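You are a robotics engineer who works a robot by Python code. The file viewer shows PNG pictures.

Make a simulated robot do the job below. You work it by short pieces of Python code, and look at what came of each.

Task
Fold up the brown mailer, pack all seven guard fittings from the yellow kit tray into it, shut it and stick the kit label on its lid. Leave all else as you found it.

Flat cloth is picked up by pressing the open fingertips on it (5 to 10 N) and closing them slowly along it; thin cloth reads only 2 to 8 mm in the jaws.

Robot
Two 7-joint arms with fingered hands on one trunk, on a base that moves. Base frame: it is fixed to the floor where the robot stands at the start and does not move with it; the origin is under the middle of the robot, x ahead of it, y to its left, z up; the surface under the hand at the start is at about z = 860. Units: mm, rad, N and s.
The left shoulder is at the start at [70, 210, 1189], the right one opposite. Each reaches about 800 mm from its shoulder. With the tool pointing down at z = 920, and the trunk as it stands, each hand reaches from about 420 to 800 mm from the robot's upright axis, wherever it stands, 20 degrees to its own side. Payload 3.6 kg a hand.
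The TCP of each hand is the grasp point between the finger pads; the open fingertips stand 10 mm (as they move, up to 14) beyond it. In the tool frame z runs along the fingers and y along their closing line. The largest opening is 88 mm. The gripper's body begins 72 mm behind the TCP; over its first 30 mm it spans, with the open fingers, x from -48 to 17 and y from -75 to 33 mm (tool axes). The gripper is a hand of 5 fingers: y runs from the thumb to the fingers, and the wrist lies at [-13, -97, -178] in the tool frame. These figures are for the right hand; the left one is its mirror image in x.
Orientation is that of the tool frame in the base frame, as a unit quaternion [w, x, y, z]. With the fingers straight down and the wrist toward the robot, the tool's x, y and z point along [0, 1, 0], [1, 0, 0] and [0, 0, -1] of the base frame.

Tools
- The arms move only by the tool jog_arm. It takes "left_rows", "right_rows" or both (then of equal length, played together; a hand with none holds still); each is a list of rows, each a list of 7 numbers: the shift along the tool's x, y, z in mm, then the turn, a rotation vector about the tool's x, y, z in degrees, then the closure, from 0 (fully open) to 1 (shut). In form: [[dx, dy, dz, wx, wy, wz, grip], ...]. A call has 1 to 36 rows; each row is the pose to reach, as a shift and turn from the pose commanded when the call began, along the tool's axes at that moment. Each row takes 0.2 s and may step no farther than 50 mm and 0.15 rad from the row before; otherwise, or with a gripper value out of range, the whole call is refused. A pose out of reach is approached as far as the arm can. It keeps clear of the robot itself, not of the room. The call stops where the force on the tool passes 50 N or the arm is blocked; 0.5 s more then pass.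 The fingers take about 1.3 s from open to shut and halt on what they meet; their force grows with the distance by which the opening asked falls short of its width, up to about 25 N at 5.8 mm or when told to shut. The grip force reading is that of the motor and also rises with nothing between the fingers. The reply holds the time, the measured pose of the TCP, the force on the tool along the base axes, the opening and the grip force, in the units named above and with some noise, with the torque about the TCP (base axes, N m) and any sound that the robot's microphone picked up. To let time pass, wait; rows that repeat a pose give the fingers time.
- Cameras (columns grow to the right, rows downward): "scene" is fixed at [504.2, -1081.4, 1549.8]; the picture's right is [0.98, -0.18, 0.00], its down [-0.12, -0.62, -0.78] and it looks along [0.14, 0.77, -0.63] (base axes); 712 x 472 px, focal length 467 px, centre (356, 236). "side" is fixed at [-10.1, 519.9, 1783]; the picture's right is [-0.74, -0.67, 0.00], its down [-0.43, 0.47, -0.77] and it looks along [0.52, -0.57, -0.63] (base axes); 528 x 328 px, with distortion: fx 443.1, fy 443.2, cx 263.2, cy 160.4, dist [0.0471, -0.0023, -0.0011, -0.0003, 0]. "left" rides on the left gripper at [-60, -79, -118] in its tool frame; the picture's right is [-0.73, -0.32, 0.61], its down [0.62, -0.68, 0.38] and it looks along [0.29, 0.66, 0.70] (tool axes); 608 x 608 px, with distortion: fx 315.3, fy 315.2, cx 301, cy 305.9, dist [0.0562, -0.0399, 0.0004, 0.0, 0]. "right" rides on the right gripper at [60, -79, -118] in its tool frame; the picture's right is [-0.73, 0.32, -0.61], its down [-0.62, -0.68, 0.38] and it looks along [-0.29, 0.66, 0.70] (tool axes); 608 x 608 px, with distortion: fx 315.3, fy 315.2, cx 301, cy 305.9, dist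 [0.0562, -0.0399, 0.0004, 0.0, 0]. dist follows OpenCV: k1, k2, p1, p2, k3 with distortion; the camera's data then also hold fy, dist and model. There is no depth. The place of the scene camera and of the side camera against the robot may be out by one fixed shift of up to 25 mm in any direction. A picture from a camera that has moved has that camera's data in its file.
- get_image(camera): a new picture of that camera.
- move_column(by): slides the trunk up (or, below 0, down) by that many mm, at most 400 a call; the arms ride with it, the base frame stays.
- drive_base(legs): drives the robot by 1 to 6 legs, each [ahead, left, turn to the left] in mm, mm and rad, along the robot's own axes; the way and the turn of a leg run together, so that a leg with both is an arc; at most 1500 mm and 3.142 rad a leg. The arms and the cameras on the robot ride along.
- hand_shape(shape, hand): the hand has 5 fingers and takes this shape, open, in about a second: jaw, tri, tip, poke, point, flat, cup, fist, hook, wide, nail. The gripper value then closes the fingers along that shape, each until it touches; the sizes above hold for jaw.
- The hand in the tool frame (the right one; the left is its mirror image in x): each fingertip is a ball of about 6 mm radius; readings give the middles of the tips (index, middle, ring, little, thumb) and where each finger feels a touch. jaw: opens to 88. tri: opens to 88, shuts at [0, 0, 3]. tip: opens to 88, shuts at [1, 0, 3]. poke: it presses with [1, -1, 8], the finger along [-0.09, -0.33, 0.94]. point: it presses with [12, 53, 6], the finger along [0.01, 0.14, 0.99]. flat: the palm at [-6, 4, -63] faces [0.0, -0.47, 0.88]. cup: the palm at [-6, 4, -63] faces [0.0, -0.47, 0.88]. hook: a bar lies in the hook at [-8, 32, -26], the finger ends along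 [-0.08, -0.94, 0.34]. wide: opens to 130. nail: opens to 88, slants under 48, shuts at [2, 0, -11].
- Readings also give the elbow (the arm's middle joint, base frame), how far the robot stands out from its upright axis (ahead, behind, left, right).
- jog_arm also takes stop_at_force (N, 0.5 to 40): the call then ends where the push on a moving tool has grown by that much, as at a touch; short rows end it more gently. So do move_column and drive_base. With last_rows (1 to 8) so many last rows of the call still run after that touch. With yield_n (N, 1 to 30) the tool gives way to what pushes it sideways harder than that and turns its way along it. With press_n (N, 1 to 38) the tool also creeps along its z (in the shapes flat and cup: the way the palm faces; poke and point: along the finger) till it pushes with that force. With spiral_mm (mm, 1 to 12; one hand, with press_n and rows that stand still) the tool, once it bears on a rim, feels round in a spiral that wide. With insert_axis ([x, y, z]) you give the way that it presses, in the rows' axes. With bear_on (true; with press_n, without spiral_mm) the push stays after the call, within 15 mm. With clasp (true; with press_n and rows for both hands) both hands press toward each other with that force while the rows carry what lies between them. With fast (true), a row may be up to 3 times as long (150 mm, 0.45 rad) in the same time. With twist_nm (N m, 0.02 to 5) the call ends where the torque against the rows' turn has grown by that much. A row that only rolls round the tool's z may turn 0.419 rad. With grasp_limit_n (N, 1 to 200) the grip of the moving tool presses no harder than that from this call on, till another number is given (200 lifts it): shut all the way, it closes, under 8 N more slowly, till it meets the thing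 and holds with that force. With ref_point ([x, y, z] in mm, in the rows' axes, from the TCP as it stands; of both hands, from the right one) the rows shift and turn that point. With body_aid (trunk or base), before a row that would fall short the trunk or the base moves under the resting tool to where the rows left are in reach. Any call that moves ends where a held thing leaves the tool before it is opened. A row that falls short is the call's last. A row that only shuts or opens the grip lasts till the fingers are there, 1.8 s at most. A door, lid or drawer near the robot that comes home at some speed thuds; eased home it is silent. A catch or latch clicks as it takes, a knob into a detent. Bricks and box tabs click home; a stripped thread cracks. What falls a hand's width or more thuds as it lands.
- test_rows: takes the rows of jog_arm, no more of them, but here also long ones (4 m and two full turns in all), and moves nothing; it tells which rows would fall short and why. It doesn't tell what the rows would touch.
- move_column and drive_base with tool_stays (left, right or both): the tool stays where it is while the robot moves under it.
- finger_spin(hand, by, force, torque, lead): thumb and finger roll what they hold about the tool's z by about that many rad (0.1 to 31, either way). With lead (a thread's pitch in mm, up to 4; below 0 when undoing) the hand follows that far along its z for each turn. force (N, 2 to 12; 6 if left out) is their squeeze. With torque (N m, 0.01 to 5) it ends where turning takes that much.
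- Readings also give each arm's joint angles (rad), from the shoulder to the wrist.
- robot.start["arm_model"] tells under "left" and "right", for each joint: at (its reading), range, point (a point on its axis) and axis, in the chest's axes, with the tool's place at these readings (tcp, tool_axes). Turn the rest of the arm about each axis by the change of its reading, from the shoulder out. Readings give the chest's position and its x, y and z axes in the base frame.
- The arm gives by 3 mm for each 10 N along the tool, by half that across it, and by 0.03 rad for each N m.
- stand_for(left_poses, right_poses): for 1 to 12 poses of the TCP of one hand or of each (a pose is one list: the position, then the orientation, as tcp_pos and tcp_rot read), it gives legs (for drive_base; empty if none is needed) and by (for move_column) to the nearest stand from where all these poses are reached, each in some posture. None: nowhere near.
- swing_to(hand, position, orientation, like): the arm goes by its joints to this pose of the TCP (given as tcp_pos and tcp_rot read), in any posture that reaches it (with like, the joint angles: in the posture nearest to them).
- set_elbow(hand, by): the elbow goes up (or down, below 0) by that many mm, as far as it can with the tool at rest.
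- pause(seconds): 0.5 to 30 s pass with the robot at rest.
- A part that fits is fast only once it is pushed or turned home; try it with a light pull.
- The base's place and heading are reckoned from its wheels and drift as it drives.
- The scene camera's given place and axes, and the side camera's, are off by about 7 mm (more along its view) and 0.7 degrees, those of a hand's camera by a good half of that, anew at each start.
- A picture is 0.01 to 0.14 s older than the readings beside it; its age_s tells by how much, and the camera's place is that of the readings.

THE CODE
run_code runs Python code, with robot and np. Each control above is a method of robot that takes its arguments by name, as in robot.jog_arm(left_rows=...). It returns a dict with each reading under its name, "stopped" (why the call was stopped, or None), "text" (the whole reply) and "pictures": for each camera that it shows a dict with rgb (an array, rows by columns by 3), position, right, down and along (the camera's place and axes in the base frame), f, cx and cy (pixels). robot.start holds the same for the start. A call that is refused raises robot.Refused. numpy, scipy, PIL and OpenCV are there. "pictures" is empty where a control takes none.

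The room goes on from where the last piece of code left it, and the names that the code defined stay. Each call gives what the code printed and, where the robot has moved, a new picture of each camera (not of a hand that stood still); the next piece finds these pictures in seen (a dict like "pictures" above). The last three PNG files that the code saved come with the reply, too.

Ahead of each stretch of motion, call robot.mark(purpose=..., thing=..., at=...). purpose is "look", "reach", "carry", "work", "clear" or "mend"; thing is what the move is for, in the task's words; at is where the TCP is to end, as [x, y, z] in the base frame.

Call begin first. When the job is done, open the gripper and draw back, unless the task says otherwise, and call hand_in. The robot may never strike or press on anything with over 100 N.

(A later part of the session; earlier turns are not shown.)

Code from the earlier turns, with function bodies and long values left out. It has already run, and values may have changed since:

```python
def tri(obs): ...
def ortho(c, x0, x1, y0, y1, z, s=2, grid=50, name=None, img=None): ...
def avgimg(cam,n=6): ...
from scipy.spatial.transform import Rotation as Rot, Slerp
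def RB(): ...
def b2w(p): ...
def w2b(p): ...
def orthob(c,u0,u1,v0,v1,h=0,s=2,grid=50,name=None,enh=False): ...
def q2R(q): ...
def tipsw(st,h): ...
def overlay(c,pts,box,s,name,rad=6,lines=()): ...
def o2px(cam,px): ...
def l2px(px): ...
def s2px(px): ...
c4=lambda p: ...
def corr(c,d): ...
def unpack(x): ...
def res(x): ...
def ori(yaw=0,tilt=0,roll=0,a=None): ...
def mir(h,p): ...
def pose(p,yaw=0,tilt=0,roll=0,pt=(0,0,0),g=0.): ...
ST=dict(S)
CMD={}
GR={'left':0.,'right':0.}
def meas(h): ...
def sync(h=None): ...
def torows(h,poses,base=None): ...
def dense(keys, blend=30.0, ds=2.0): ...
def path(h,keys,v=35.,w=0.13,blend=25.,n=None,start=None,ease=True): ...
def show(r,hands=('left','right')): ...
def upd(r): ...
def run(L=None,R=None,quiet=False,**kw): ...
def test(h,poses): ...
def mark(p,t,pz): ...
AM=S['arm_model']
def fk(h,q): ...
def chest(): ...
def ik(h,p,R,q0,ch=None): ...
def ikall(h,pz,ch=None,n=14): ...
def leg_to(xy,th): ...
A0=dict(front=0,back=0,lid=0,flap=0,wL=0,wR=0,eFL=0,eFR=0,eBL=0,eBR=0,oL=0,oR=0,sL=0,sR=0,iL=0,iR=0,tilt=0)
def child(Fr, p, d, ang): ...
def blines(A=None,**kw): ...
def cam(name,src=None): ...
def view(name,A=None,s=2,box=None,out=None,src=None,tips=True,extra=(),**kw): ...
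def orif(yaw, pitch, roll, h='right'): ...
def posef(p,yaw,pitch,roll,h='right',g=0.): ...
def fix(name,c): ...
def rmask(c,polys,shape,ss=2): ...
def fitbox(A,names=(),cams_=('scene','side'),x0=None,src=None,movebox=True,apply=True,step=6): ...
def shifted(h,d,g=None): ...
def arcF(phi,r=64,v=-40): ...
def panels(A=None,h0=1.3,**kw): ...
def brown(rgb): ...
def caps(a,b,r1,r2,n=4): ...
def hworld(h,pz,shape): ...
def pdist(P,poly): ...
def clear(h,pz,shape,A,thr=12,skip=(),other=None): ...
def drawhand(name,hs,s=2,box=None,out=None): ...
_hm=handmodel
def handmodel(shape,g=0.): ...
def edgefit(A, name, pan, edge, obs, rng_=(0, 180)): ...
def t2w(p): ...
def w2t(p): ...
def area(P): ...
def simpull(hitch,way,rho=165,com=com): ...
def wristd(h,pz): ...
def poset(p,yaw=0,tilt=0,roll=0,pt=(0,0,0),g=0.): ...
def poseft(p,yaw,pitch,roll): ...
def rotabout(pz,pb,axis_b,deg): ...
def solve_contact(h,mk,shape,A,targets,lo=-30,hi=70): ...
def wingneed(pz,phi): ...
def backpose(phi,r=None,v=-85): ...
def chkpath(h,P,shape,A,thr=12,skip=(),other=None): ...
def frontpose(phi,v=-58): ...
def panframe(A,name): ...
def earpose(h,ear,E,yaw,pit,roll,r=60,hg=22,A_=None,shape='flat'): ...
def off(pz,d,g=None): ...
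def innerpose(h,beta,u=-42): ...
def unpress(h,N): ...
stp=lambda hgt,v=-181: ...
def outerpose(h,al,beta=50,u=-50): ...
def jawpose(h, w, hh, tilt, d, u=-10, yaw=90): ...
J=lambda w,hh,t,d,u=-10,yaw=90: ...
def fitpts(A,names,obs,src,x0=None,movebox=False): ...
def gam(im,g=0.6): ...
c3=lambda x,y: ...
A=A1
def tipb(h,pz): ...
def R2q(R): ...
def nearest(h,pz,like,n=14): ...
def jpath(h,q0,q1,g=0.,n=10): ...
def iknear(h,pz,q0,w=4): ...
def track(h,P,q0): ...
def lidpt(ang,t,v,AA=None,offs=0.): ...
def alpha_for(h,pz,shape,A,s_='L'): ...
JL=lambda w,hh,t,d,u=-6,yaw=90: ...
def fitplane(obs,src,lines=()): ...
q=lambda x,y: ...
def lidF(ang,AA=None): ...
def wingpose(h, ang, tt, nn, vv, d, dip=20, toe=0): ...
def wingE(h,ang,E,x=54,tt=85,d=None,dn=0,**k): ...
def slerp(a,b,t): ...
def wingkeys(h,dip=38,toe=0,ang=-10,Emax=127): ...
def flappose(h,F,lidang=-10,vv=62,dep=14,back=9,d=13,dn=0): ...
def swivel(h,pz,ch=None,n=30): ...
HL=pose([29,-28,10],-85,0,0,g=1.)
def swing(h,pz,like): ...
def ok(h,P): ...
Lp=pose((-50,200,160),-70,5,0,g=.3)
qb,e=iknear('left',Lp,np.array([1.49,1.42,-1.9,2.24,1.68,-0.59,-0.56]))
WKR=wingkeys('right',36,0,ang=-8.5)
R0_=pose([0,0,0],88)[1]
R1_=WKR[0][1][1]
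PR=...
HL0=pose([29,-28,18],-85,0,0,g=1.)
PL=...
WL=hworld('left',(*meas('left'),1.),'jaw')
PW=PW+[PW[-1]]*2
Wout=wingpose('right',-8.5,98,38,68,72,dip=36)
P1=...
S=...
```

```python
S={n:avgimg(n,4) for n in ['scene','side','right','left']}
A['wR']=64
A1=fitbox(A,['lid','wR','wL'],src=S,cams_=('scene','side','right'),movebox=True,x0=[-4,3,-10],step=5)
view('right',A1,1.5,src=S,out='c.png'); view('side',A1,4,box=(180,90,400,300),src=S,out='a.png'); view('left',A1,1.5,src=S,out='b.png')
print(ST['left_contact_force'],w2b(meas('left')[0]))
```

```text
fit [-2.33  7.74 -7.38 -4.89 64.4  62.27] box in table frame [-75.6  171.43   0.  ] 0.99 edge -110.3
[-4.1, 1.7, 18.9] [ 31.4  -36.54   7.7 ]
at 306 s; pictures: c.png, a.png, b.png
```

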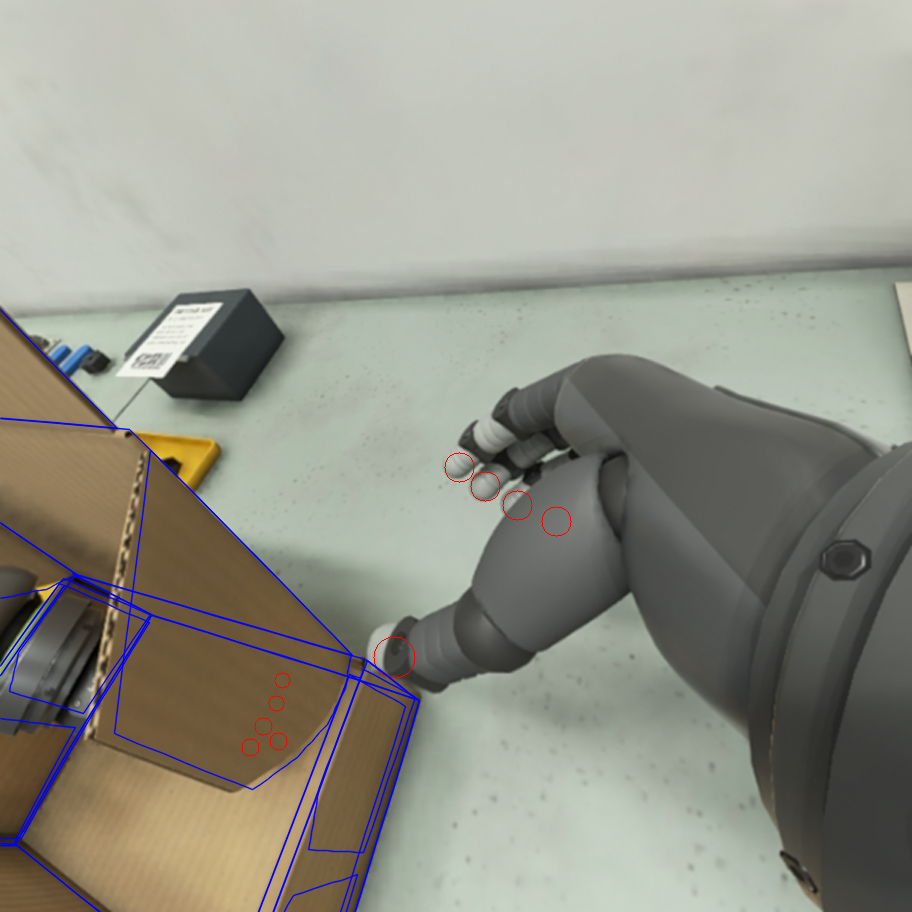

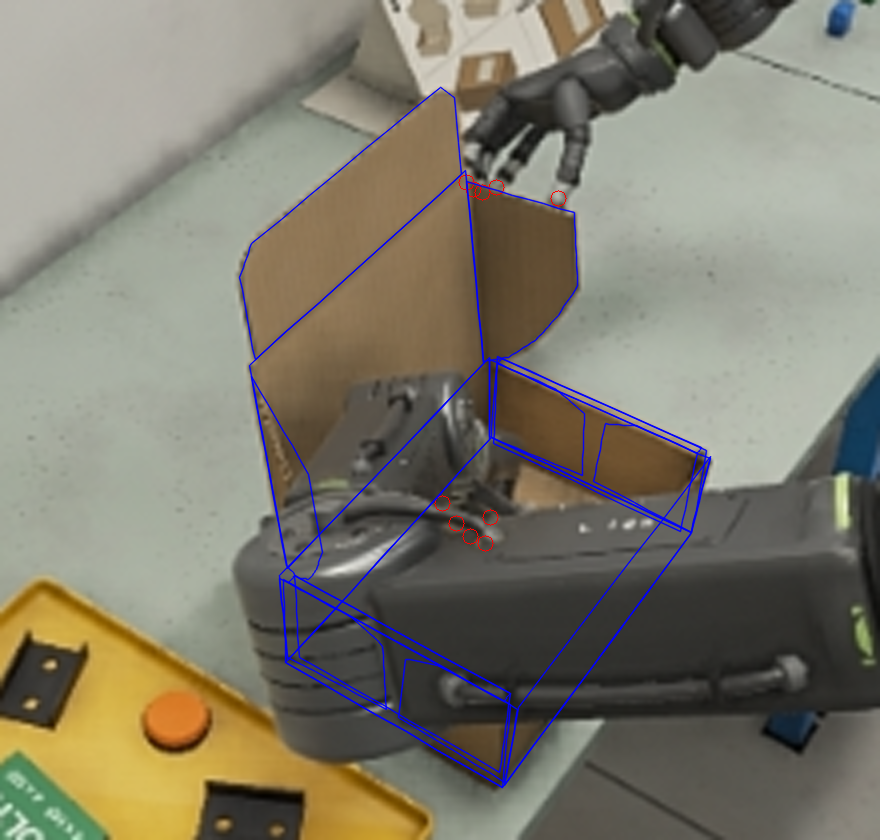

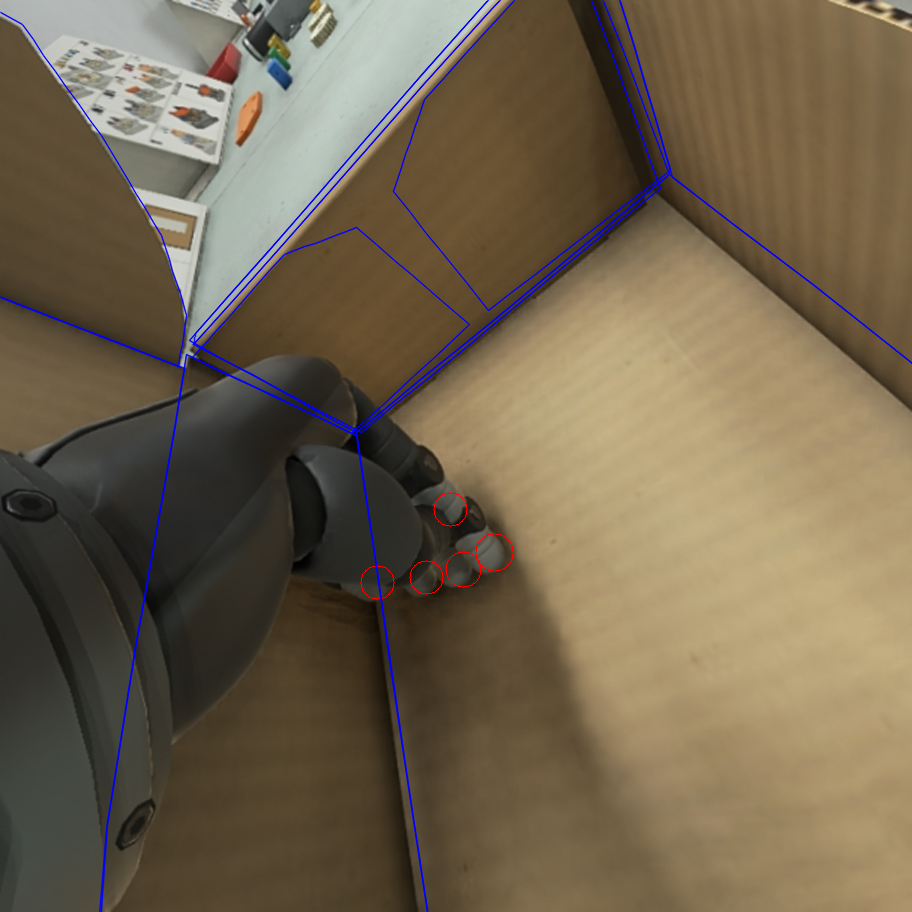

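```python
A=A1; la0=A['lid']; A['wL']=66
WL=hworld('left',(*meas('left'),1.),'jaw')
ch=chest(); shL=ch[0]+ch[1]@[66.9,210.7,0]; shR=ch[0]+ch[1]@[66.9,-210,0]
qa=np.array(ST['right_joint angles'])
for vv,dep in ((-165,24),(-185,28),(-205,30)):
    Fs=flappose('right',0,la0,vv=vv,d=60,back=4,dep=dep)
    qb,e=iknear('right',Fs,np.array([1.93,0.7,-2.04,1.75,1.3,-1.0,1.35]))
    JP=jpath('right',qa,qb,g=GR['right']); T=np.array([w2b(p[0]) for p in JP])
    print(vv,qb.round(2),round(e,1),np.linalg.norm(np.diff(T,axis=0),axis=1).sum().round(),T[::2].round().tolist(),min([clear('right',p,'jaw',A,thr=60,other=WL)[:1] or [(60,)] for p in JP]))
sched=((0,la0),(15,-17),(35,-31),(60,-44),(80,-52),(98,-56))
FK=[flappose('right',F,la,vv=-66) for F,la in sched]; q_=qb
for k,(F,la) in zip(FK,sched):
    q_,e=iknear('right',k,q_); print(F,w2b(k[0]).round(),q_.round(2),round(e,1),clear('right',k,'jaw',dict(A,flap=F,lid=la),thr=12,other=WL,skip=('flap','lid'))[:4])
```

```text
-165 [ 1.98  0.7  -2.07  1.9   1.23 -1.05  1.31] 0.0 171.0 [[113.0, -193.0, 179.0], [156.0, -177.0, 211.0], [178.0, -170.0, 235.0], [179.0, -166.0, 249.0], [156.0, -164.0, 257.0], [114.0, -165.0, 266.0]] [(40, 'thumb', 'lid')]
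-185 [ 2.    0.76 -2.08  1.9   1.24 -1.04  1.25] 0.0 172.0 [[113.0, -193.0, 179.0], [156.0, -182.0, 212.0], [179.0, -179.0, 236.0], [179.0, -180.0, 251.0], [157.0, -182.0, 260.0], [115.0, -185.0, 270.0]] [(51, 'thumb', 'wR')]
-205 [ 2.01  0.81 -2.08  1.91  1.25 -1.03  1.2 ] 0.0 174.0 [[113.0, -193.0, 179.0], [156.0, -187.0, 213.0], [179.0, -189.0, 237.0], [179.0, -195.0, 252.0], [157.0, -200.0, 261.0], [115.0, -205.0, 272.0]] [(51, 'thumb', 'wR')]
0 [112. -66. 256.] [ 1.91  0.44 -2.01  1.86  1.09 -1.13  1.59] 0.1 []
15 [144. -66. 247.] [ 1.87  0.41 -2.02  1.76  1.03 -1.08  1.57] 0.0 []
35 [177. -66. 229.] [ 1.8   0.38 -2.05  1.68  0.86 -1.03  1.64] 0.0 []
60 [201. -66. 205.] [ 1.69  0.36 -2.08  1.66  0.48 -1.06  1.84] 0.1 []
80 [212. -66. 186.] [ 1.58  0.34 -2.12  1.64  0.14 -1.16  2.03] 0.1 [(22, 'cam', 'other wrist')]
98 [214. -66. 175.] [ 1.48  0.29 -2.19  1.58 -0.18 -1.32  2.2 ] 0.1 [(0, 'cam', 'other wrist'), (17, 'cam', 'other flange')]
at 306 s; pictures: none, as the robot has not moved
```

```python
def flapR(F,la,vv=-78,lean=8,**k):
    p,R,g=flappose('right',F,la,vv=vv,**k); c=p+R@[0,0,3]; R2=R@Rot.from_euler('y',lean,degrees=True).as_matrix()
    return (c-R2@[0,0,3],R2,g)
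print(w2b(flapR(0,la0)[0]+flapR(0,la0)[1]@[-13,-97,-178]),w2b(flapR(0,la0,lean=0)[0]+flapR(0,la0,lean=0)[1]@[-13,-97,-178]))
FK=[flapR(F,la) for F,la in sched]; q_=qb
for k,(F,la) in zip(FK,sched):
    q_,e=iknear('right',k,q_); print(F,w2b(k[0]).round(),q_.round(2),round(e,1),clear('right',k,'jaw',dict(A,flap=F,lid=la),thr=12,other=WL,skip=('flap','lid'))[:4])
Fs=flapR(0,la0,vv=-168,d=60,back=4,dep=22)
qb,e=iknear('right',Fs,np.array([1.98,0.7,-2.07,1.9,1.23,-1.05,1.31]))
JP=jpath('right',qa,qb,g=GR['right']); c=min([clear('right',p,'jaw',A,thr=60,other=WL)[:1] or [(60,)] for p in JP]); print(qb.round(2),c)
if c[0][0]>20:
    mark('reach','mailer lid flap',FK[0]); r=swing('right',Fs,qb); GR['right']=0.32
    S={n:avgimg(n,2) for n in ['side','right']}; view('right',A,1.5,src=S,out='c.png'); view('side',A,4,box=(180,60,400,270),src=S,out='a.png')
```

```text
[  13.38 -116.06  429.17] [ 13.35 -91.   432.74]
0 [112. -78. 256.] [ 1.87  0.56 -1.98  1.92  1.04 -1.03  1.61] 0.1 []
15 [144. -78. 247.] [ 1.83  0.53 -1.99  1.81  0.98 -0.97  1.59] 0.0 []
35 [177. -78. 229.] [ 1.76  0.5  -2.    1.73  0.8  -0.92  1.65] 0.0 []
60 [201. -78. 205.] [ 1.62  0.49 -1.99  1.7   0.39 -0.94  1.85] 0.1 []
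80 [212. -78. 186.] [ 1.49  0.49 -2.    1.68 -0.   -1.02  2.03] 0.1 []
98 [214. -78. 175.] [ 1.37  0.45 -2.04  1.62 -0.38 -1.16  2.21] 0.1 [(10, 'little', 'wR'), (25, 'cam', 'other wrist')]
[ 1.95  0.79 -2.05  1.91  1.24 -0.94  1.3 ] [(44, 'thumb', 'lid')]
t 307.7 stopped: None
right tcp [ 114.14 -168.25  263.6 ] err [ 0.47  0.17 -0.06] 0.2 F [-0.91  0.73 -0.8 ] w 58.6 gf 0.1 elb [-141. -430.  526.] q [ 1.99  0.79 -2.09  1.92  1.25 -0.92  1.32]
  > left_still pressing with: 20
  > left_touch: [[-4.3, -8.0, 3.0], -, [19.7, -1.3, 5.0], -, -]
at 308 s; pictures: scene, right, side, c.png, a.png
```

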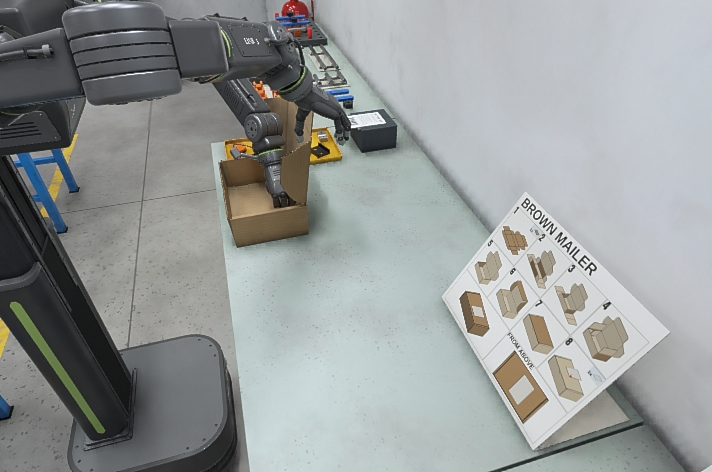

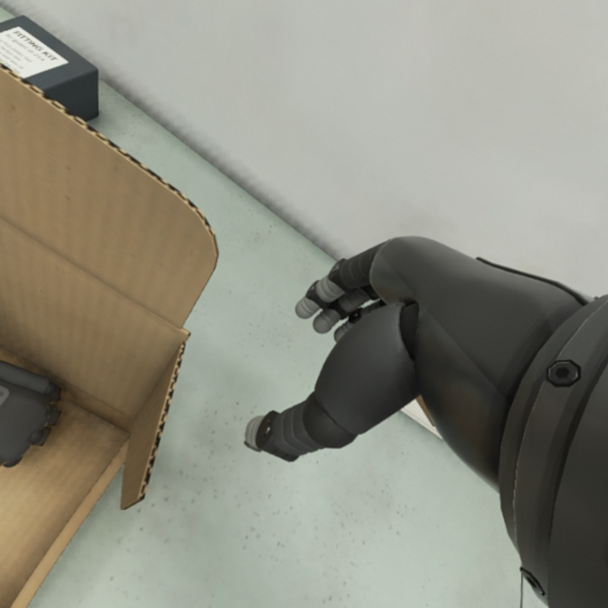

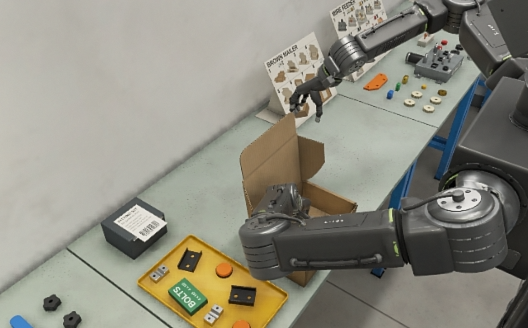

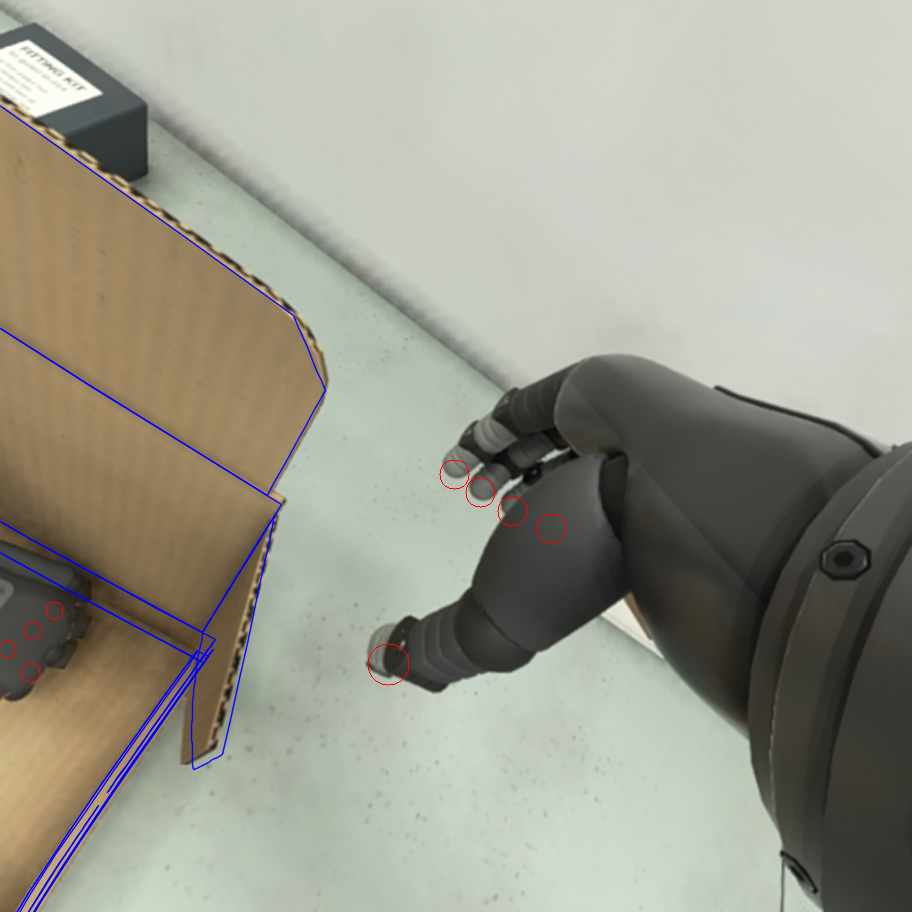

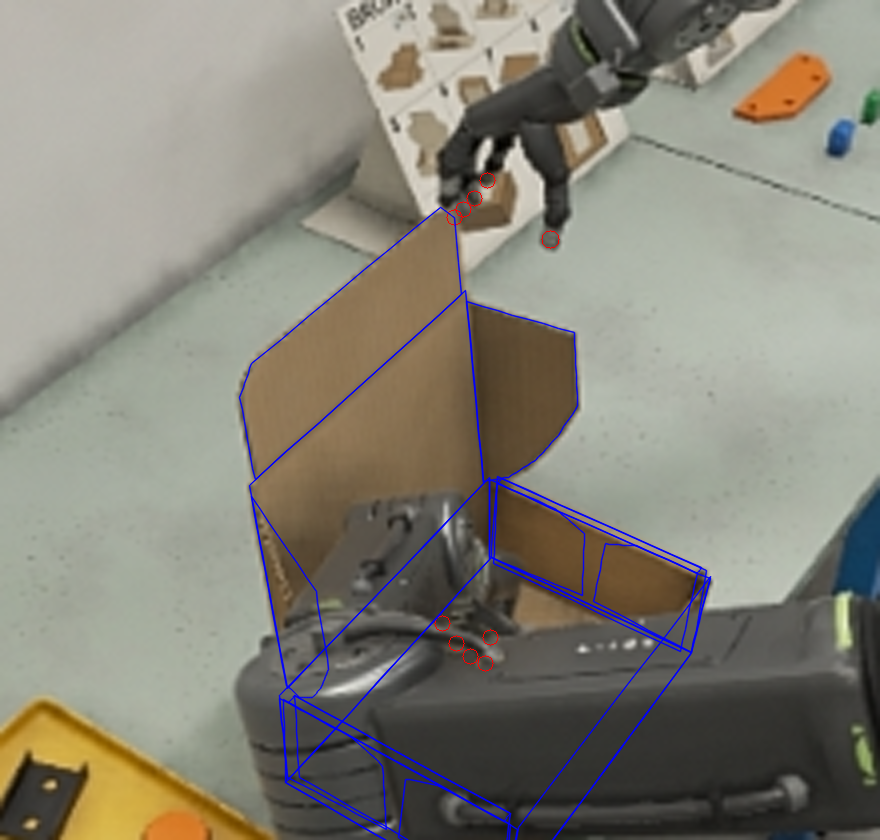

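```python
P0=path('right',[flapR(0,la0,vv=-100,d=46,back=4,dep=17),flapR(0,la0,d=30,back=5,dep=15)],v=22,blend=8)
P0+=[flapR(0,la0,back=7,dep=15)]*3
sched=((0,la0),(15,-17),(35,-31),(60,-44))
P1=path('right',[flapR(F,la,dep=15) for F,la in sched],v=11,w=0.08,blend=4,start=P0[-1],ease=False)
if ok('right',P0+P1):
    r=run(R=P0,grasp_limit_n=14)
    mark('work','mailer lid flap',P1[-1]); r=run(R=P1); print(ST['left_contact_force'],ST['right_fingertips'])
    AA=dict(A,flap=60,lid=-44)
    S={n:avgimg(n,1) for n in ['side','right','scene']}; view('right',AA,1.5,src=S,out='c.png'); view('side',AA,4,box=(160,60,380,270),src=S,out='a.png'); view('scene',AA,4,box=(200,50,400,280),src=S,out='b.png')
```

```text
t 310.8 stopped: None
right tcp [111.19 -79.41 256.2 ] err [-1.3  -0.99 -0.55] 0.3 F [-0.24 -1.08  0.8 ] w 0.1 gf 14.0 elb [ -99. -366.  526.] q [ 1.93  0.55 -2.04  1.91  1.12 -0.98  1.59]
  > left_mean force: [-4.17, 0.53, 20.91]
  > left_still pressing with: 20
  > left_touch: [[-3.8, -6.8, 3.3], -, [19.8, -0.9, 5.4], -, -]
  > right_mean force: [0.05, -0.34, 0.28]
  > right_touch: [[9.4, -2.6, 3.3], [-9.1, -3.2, 0.8], [-23.6, -4.2, -0.1], [-33.7, -2.9, -10.6], [0.8, -6.2, 2.9]]
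  > right joints allow a turn about the tool's z of: [1.571, -0.698]
t 313.4 stopped: None
right tcp [200.94 -78.8  210.8 ] err [ 0.12 -0.38  4.81] 0.3 F [ 3.69 -3.41  8.1 ] w 0.1 gf 14.4 elb [ -75. -352.  463.] q [ 1.69  0.48 -2.07  1.72  0.41 -0.92  1.9 ]
  > left_still pressing with: 20
  > left_touch: [[-3.7, -6.9, 3.3], -, [19.7, -0.7, 5.0], -, -]
  > right_touch: [[6.8, -1.3, 1.8], [-8.7, -1.1, 1.3], [-24.4, -2.5, 0.6], [-32.6, 1.3, -10.3], [-0.1, -4.2, 3.5]]
  > right joints allow a turn about the tool's z of: [2.269, -2.618]
[-4.1, 2.2, 20.5] [[7.2, 1.9, 4.1], [-9.0, 3.3, 1.8], [-23.8, 2.0, 0.5], [-35.6, 3.0, -10.1], [0.6, -7.2, 2.2]]
at 313 s; pictures: scene, right, side, c.png, a.png, b.png
```

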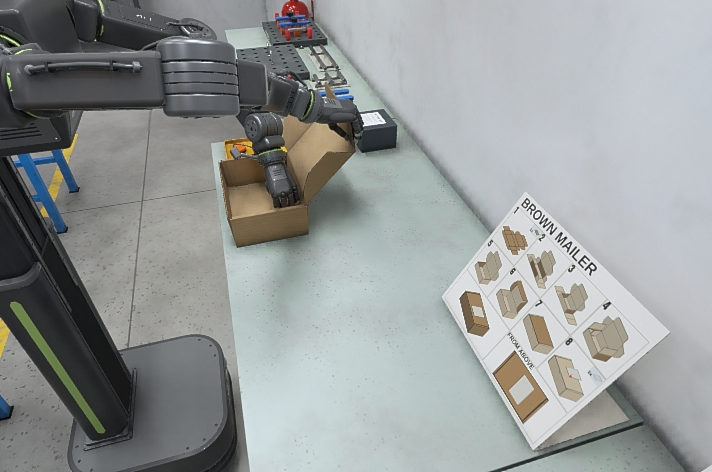

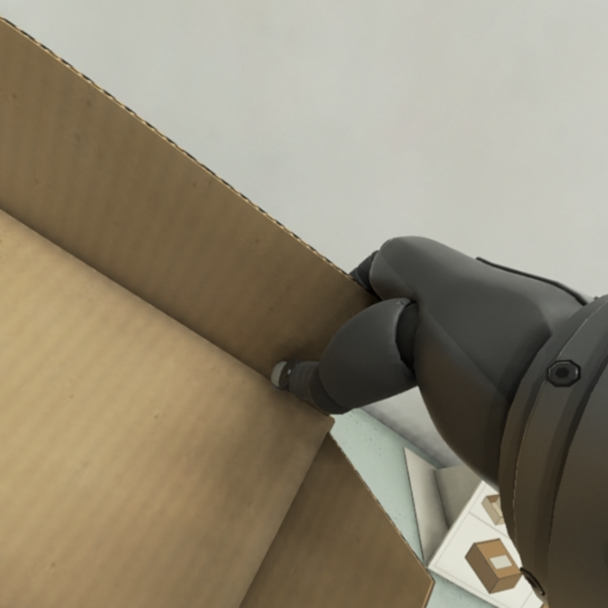

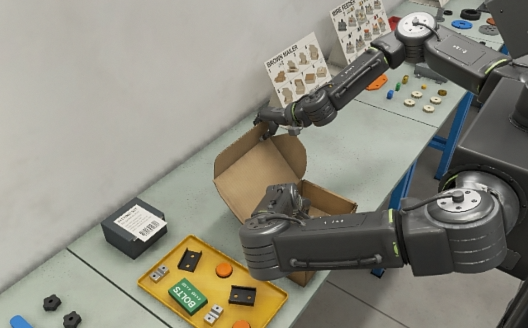

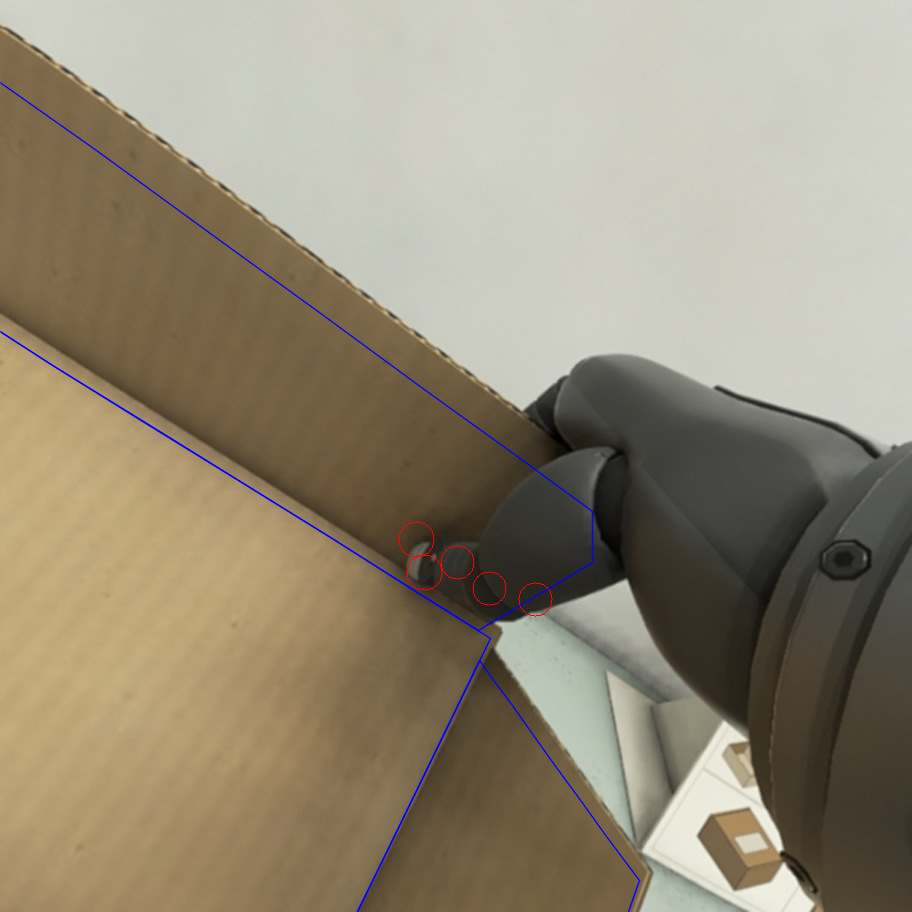

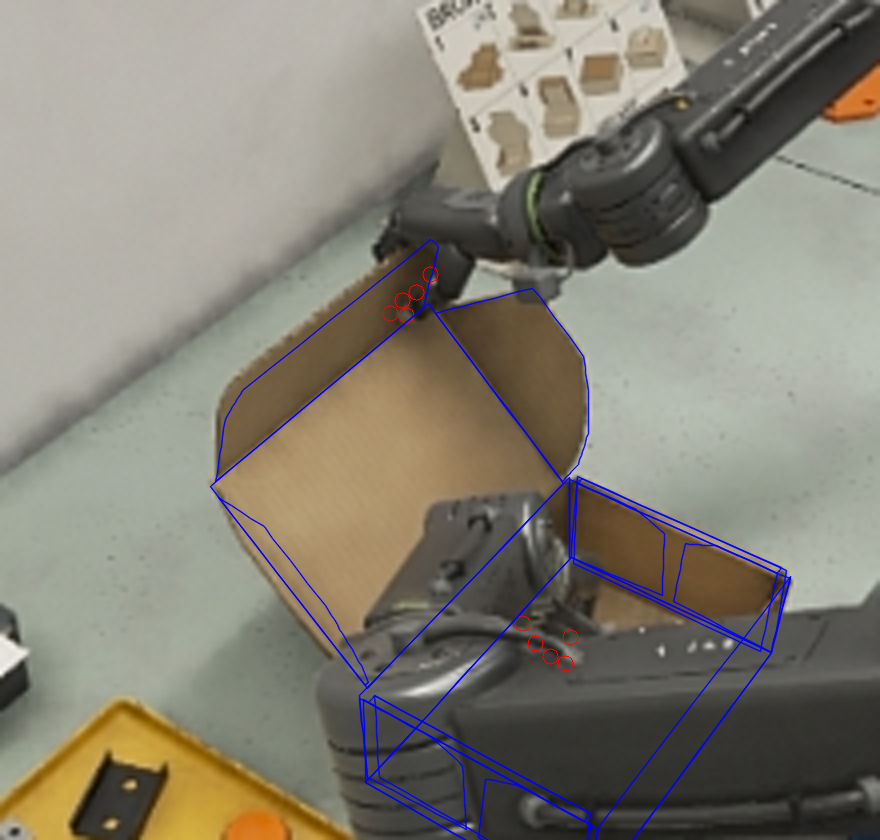

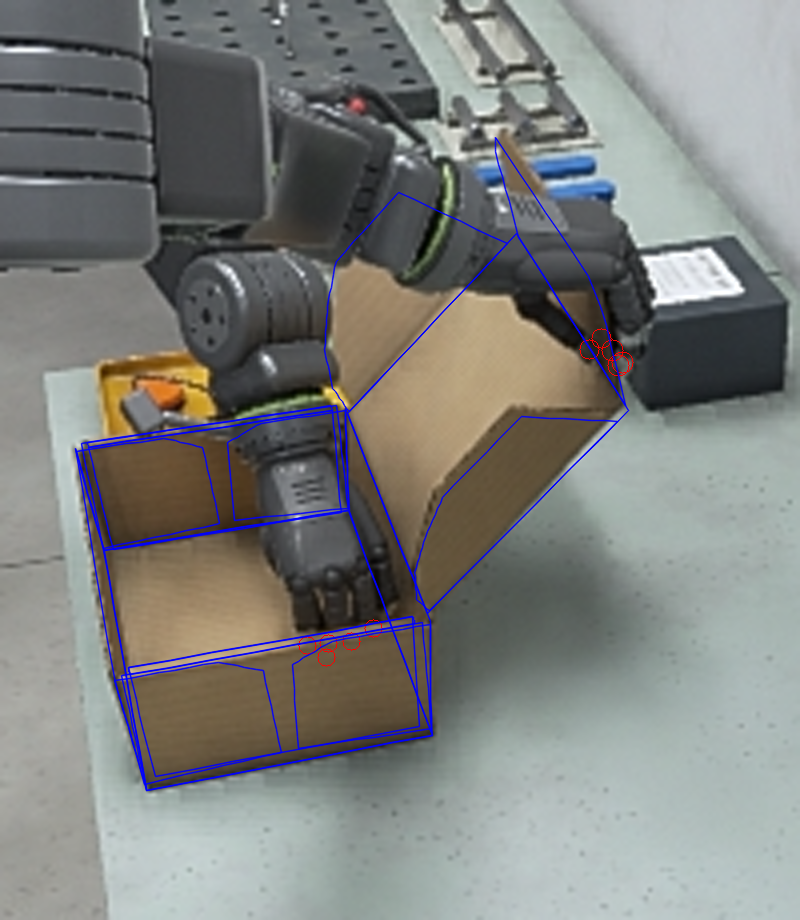

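```python
import inspect
from PIL import Image
S={k:avgimg(k,4) for k in ['scene','side','right','left']}
Image.fromarray(S['scene']['rgb']).resize((1424,944),Image.LANCZOS).save('a.png')
Image.fromarray(S['side']['rgb']).resize((1320,820),Image.LANCZOS).save('b.png')
Image.fromarray(np.hstack([S['left']['rgb'],S['right']['rgb']])).save('c.png')
show({'text':'','time_s':ST['time_s']})
```

```text
t 313.4 stopped: None
left tcp [ 31.5  -36.56   7.7 ] err [-1.55  2.02 -2.2 ] 0.2 F [-3.78  2.72 20.5 ] w 0.0 gf 24.8 elb [-89. 293. 319.] q [ 1.16  0.43 -1.82  1.48  1.5  -0.52 -0.47]
right tcp [200.94 -78.8  210.8 ] err [ 0.12 -0.38  4.81] 0.3 F [ 3.69 -3.41  8.1 ] w 0.1 gf 14.4 elb [ -75. -352.  463.] q [ 1.69  0.48 -2.07  1.72  0.41 -0.92  1.9 ]
at 313 s; pictures: a.png, b.png, c.png
```

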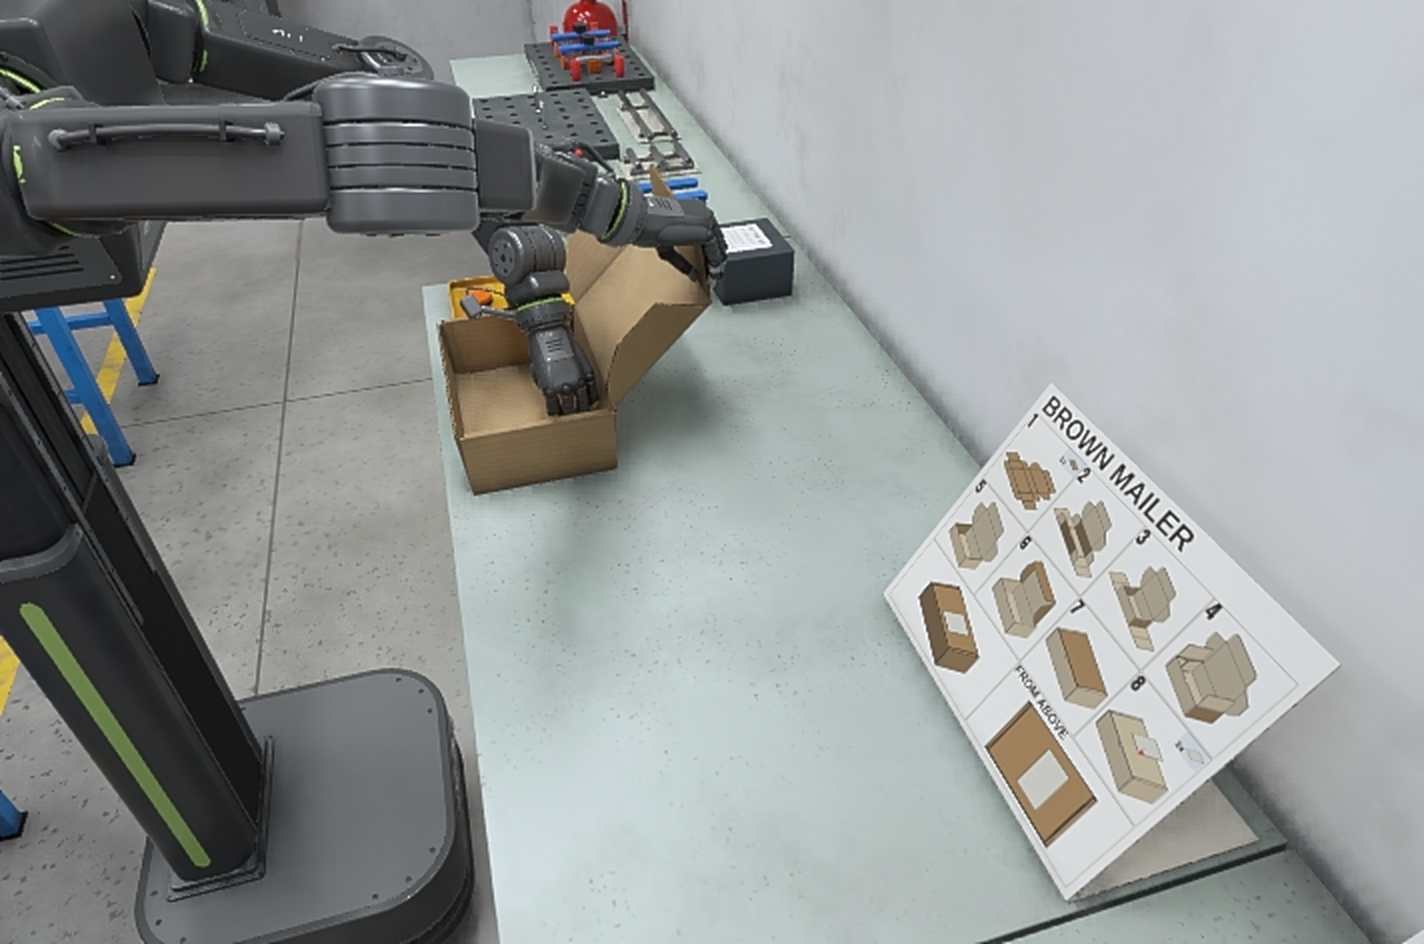

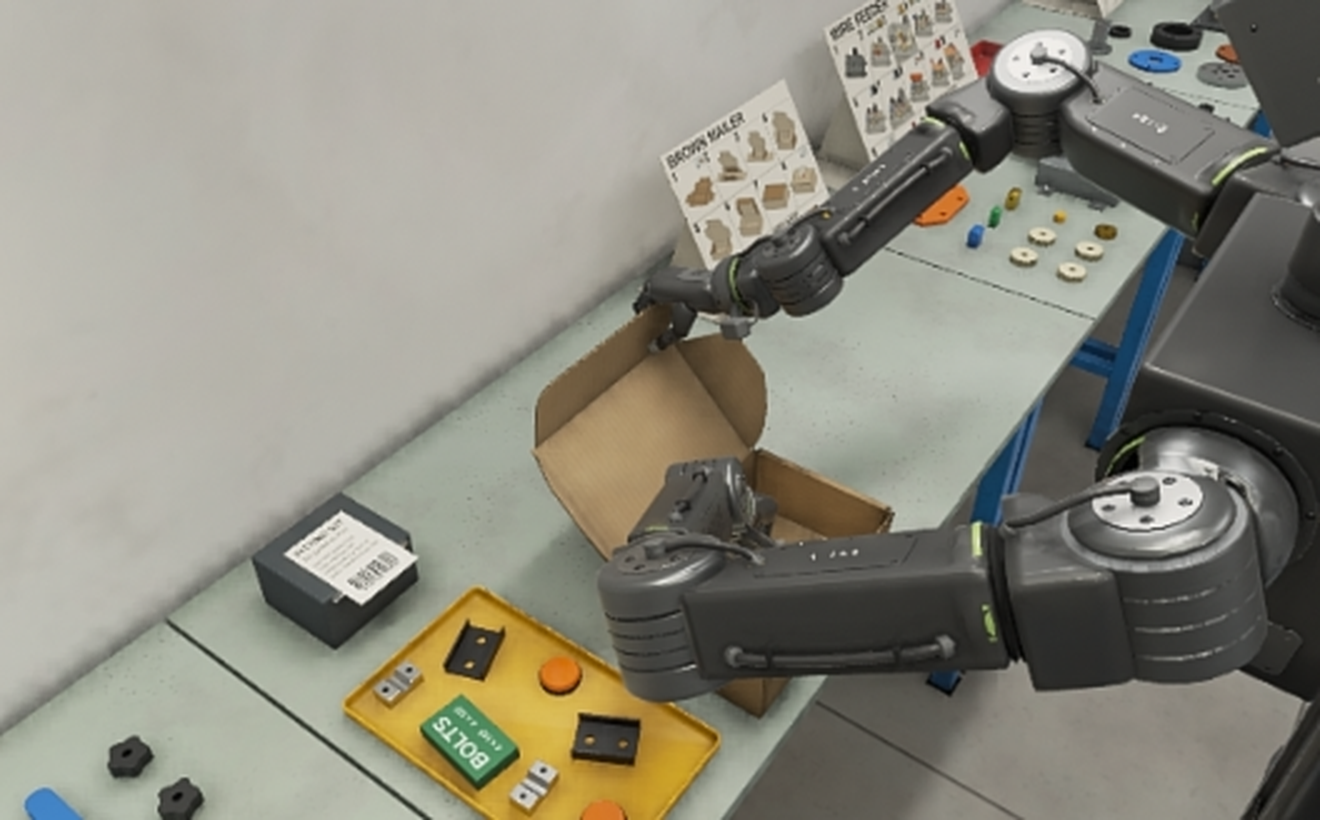

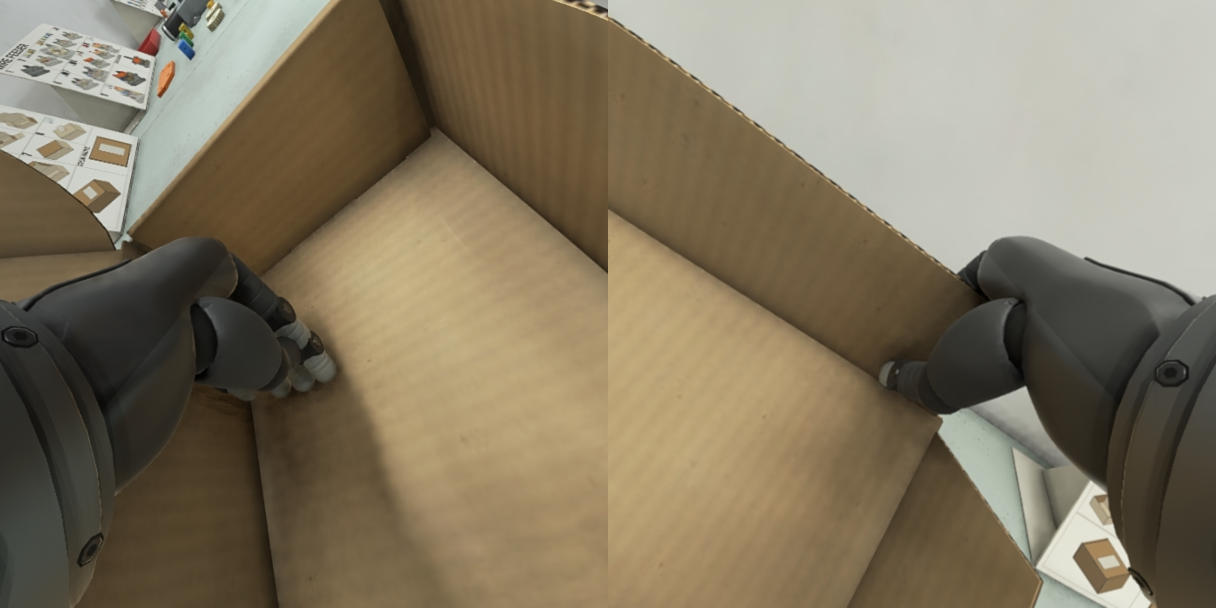

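```python
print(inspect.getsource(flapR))
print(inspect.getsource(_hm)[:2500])
print(A0)
oth=hworld('left',(meas('left')[0],meas('left')[1],1.),'jaw')
for F,la in [(60,-44),(85,-52),(104,-56),(104,-60)]:
    pz=flapR(F,la,dep=18)
    print(F,la,w2b(pz[0]),clear('right',pz,'jaw',{**A,'lid':la,'flap':F-7},thr=25,skip=('flap',),other=oth)[:6])
P=path('right',[flapR(85,-52,dep=18),flapR(104,-57,dep=18)],v=14,w=0.07)
print(len(P),ok('right',P))
print(np.array(track('right',P,np.array(ST['right_joint angles']))).round(2)[[0,len(P)//2,-1]]); print(AM['right']['range'])
```

```text
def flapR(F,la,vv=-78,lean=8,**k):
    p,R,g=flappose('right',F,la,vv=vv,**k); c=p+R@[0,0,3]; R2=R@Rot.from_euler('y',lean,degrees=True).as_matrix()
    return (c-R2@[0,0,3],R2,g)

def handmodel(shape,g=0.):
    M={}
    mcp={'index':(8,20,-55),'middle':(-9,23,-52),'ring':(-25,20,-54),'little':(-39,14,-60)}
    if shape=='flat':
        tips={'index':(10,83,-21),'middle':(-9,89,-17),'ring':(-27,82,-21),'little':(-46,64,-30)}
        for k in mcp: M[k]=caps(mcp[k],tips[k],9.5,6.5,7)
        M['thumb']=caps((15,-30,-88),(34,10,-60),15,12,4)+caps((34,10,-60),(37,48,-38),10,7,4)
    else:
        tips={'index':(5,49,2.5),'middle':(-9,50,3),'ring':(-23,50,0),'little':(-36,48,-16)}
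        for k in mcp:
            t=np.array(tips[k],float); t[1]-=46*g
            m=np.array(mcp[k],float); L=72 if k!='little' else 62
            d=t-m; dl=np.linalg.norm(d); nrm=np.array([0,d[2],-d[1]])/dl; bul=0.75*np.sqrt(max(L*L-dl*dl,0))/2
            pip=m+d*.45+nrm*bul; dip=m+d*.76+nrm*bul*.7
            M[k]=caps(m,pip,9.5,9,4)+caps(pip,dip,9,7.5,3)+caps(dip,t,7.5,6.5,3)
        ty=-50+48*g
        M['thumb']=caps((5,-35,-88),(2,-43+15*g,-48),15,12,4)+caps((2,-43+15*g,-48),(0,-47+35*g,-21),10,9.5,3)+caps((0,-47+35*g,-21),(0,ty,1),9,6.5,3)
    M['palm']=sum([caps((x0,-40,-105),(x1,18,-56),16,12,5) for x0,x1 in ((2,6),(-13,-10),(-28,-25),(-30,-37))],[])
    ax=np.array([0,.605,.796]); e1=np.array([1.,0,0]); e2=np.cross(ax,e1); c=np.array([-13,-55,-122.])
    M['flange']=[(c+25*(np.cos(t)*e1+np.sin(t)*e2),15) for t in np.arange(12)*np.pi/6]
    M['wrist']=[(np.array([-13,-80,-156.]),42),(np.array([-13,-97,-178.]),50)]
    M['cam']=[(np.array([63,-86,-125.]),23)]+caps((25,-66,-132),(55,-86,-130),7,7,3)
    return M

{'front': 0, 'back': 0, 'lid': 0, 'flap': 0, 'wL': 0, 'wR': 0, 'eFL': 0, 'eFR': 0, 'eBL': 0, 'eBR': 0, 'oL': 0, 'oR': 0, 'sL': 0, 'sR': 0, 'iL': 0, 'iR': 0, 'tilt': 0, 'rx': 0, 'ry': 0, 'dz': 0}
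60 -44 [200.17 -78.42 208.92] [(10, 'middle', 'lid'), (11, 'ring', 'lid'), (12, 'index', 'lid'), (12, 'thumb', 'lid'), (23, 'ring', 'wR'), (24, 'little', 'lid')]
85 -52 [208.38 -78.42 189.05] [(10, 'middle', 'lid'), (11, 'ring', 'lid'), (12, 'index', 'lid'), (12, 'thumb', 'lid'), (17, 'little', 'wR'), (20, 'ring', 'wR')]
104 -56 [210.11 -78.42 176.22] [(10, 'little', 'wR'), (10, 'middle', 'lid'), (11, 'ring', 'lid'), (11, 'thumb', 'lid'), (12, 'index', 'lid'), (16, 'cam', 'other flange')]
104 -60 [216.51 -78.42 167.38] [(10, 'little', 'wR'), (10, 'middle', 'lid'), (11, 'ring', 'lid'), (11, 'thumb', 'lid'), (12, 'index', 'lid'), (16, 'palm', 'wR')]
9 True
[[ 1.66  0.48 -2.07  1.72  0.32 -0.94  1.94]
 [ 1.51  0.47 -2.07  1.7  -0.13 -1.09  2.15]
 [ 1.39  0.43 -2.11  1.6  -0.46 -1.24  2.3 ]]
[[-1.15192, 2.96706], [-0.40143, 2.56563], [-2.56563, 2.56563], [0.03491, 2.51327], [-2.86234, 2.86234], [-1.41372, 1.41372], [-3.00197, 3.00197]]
at 313 s; pictures: scene, side
```

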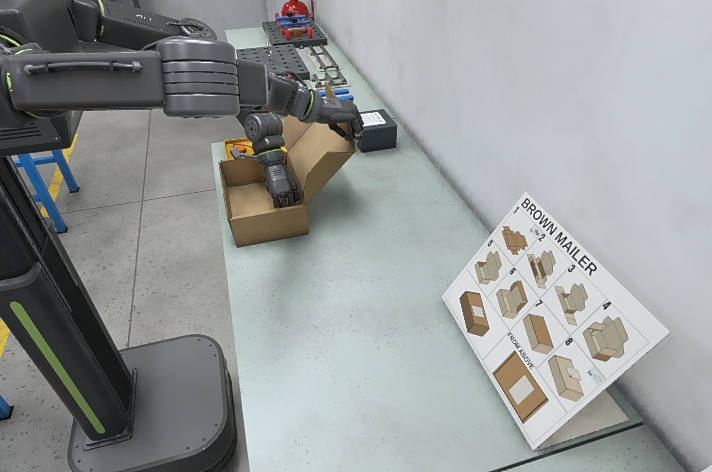

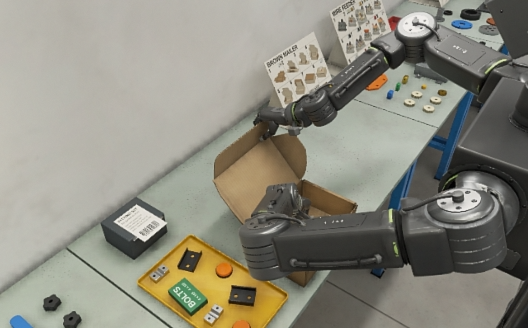

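```python
P=path('right',[flapR(85,-52,dep=18),flapR(104,-57,dep=18)],v=14,w=0.08)
mark('work','tuck flap of the brown mailer',P[-1])
r=run(R=P,stop_at_force=18,quiet=True); show(r)
```

```text
t 315.7 stopped: None
left tcp [ 31.54 -36.26   7.9 ] err [-1.51  2.32 -2.  ] 0.0 F [-4.    0.22 20.9 ] w 0.0 gf 24.8 elb [-92. 292. 318.] q [ 1.16  0.43 -1.82  1.48  1.5  -0.52 -0.47]
right tcp [213.79 -79.28 178.1 ] err [ 2.02 -0.86  4.05] 0.2 F [4.5  1.22 7.  ] w 0.1 gf 13.4 elb [ -83. -342.  364.] q [ 1.35  0.45 -2.05  1.61 -0.49 -1.22  2.25]
  > left_still pressing with: 20
  > left_touch: [[-3.7, -5.5, 2.9], -, [20.5, 0.0, 6.1], -, -]
  > right_touch: [[3.6, -0.1, 2.4], [-8.4, 0.8, 2.1], [-23.5, -0.6, 0.2], [-33.9, 1.2, -10.8], [-0.1, -3.2, 3.5]]
  > right joints allow a turn about the tool's z of: [1.396, -1.92]
at 316 s; pictures: scene, right, side
```

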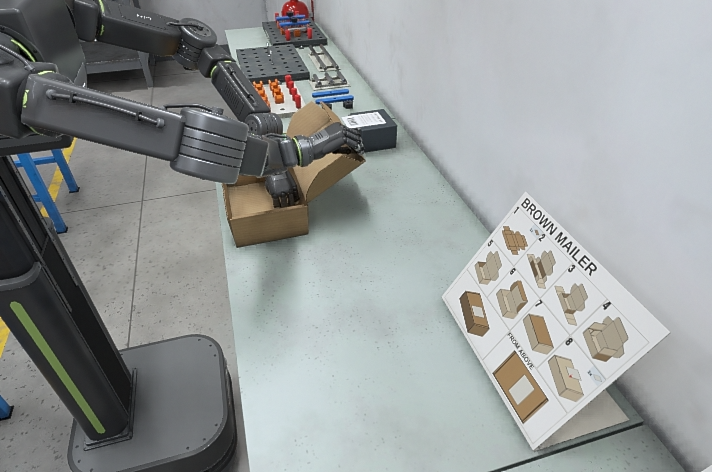

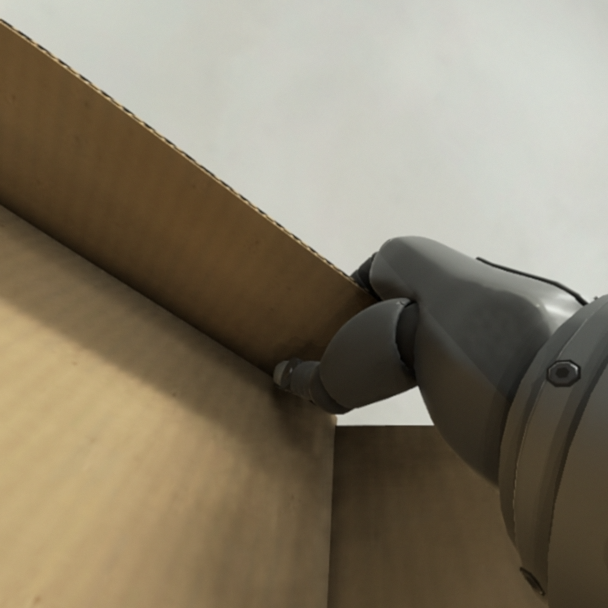

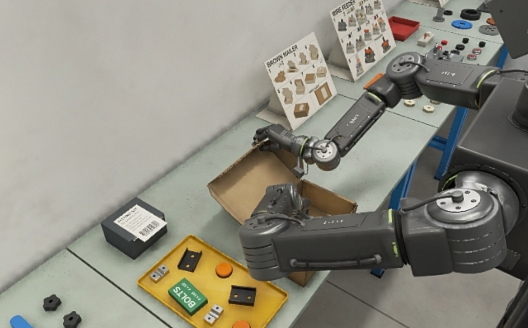

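```python
AA={**A,'lid':-57,'flap':97}
i1=view('right',AA,s=1.5); i2=view('side',AA,s=5,box=(190,100,380,290)); i3=view('scene',AA,s=5,box=(210,80,400,260))
```

```text
at 316 s; pictures: right.png, side.png, scene.png
```

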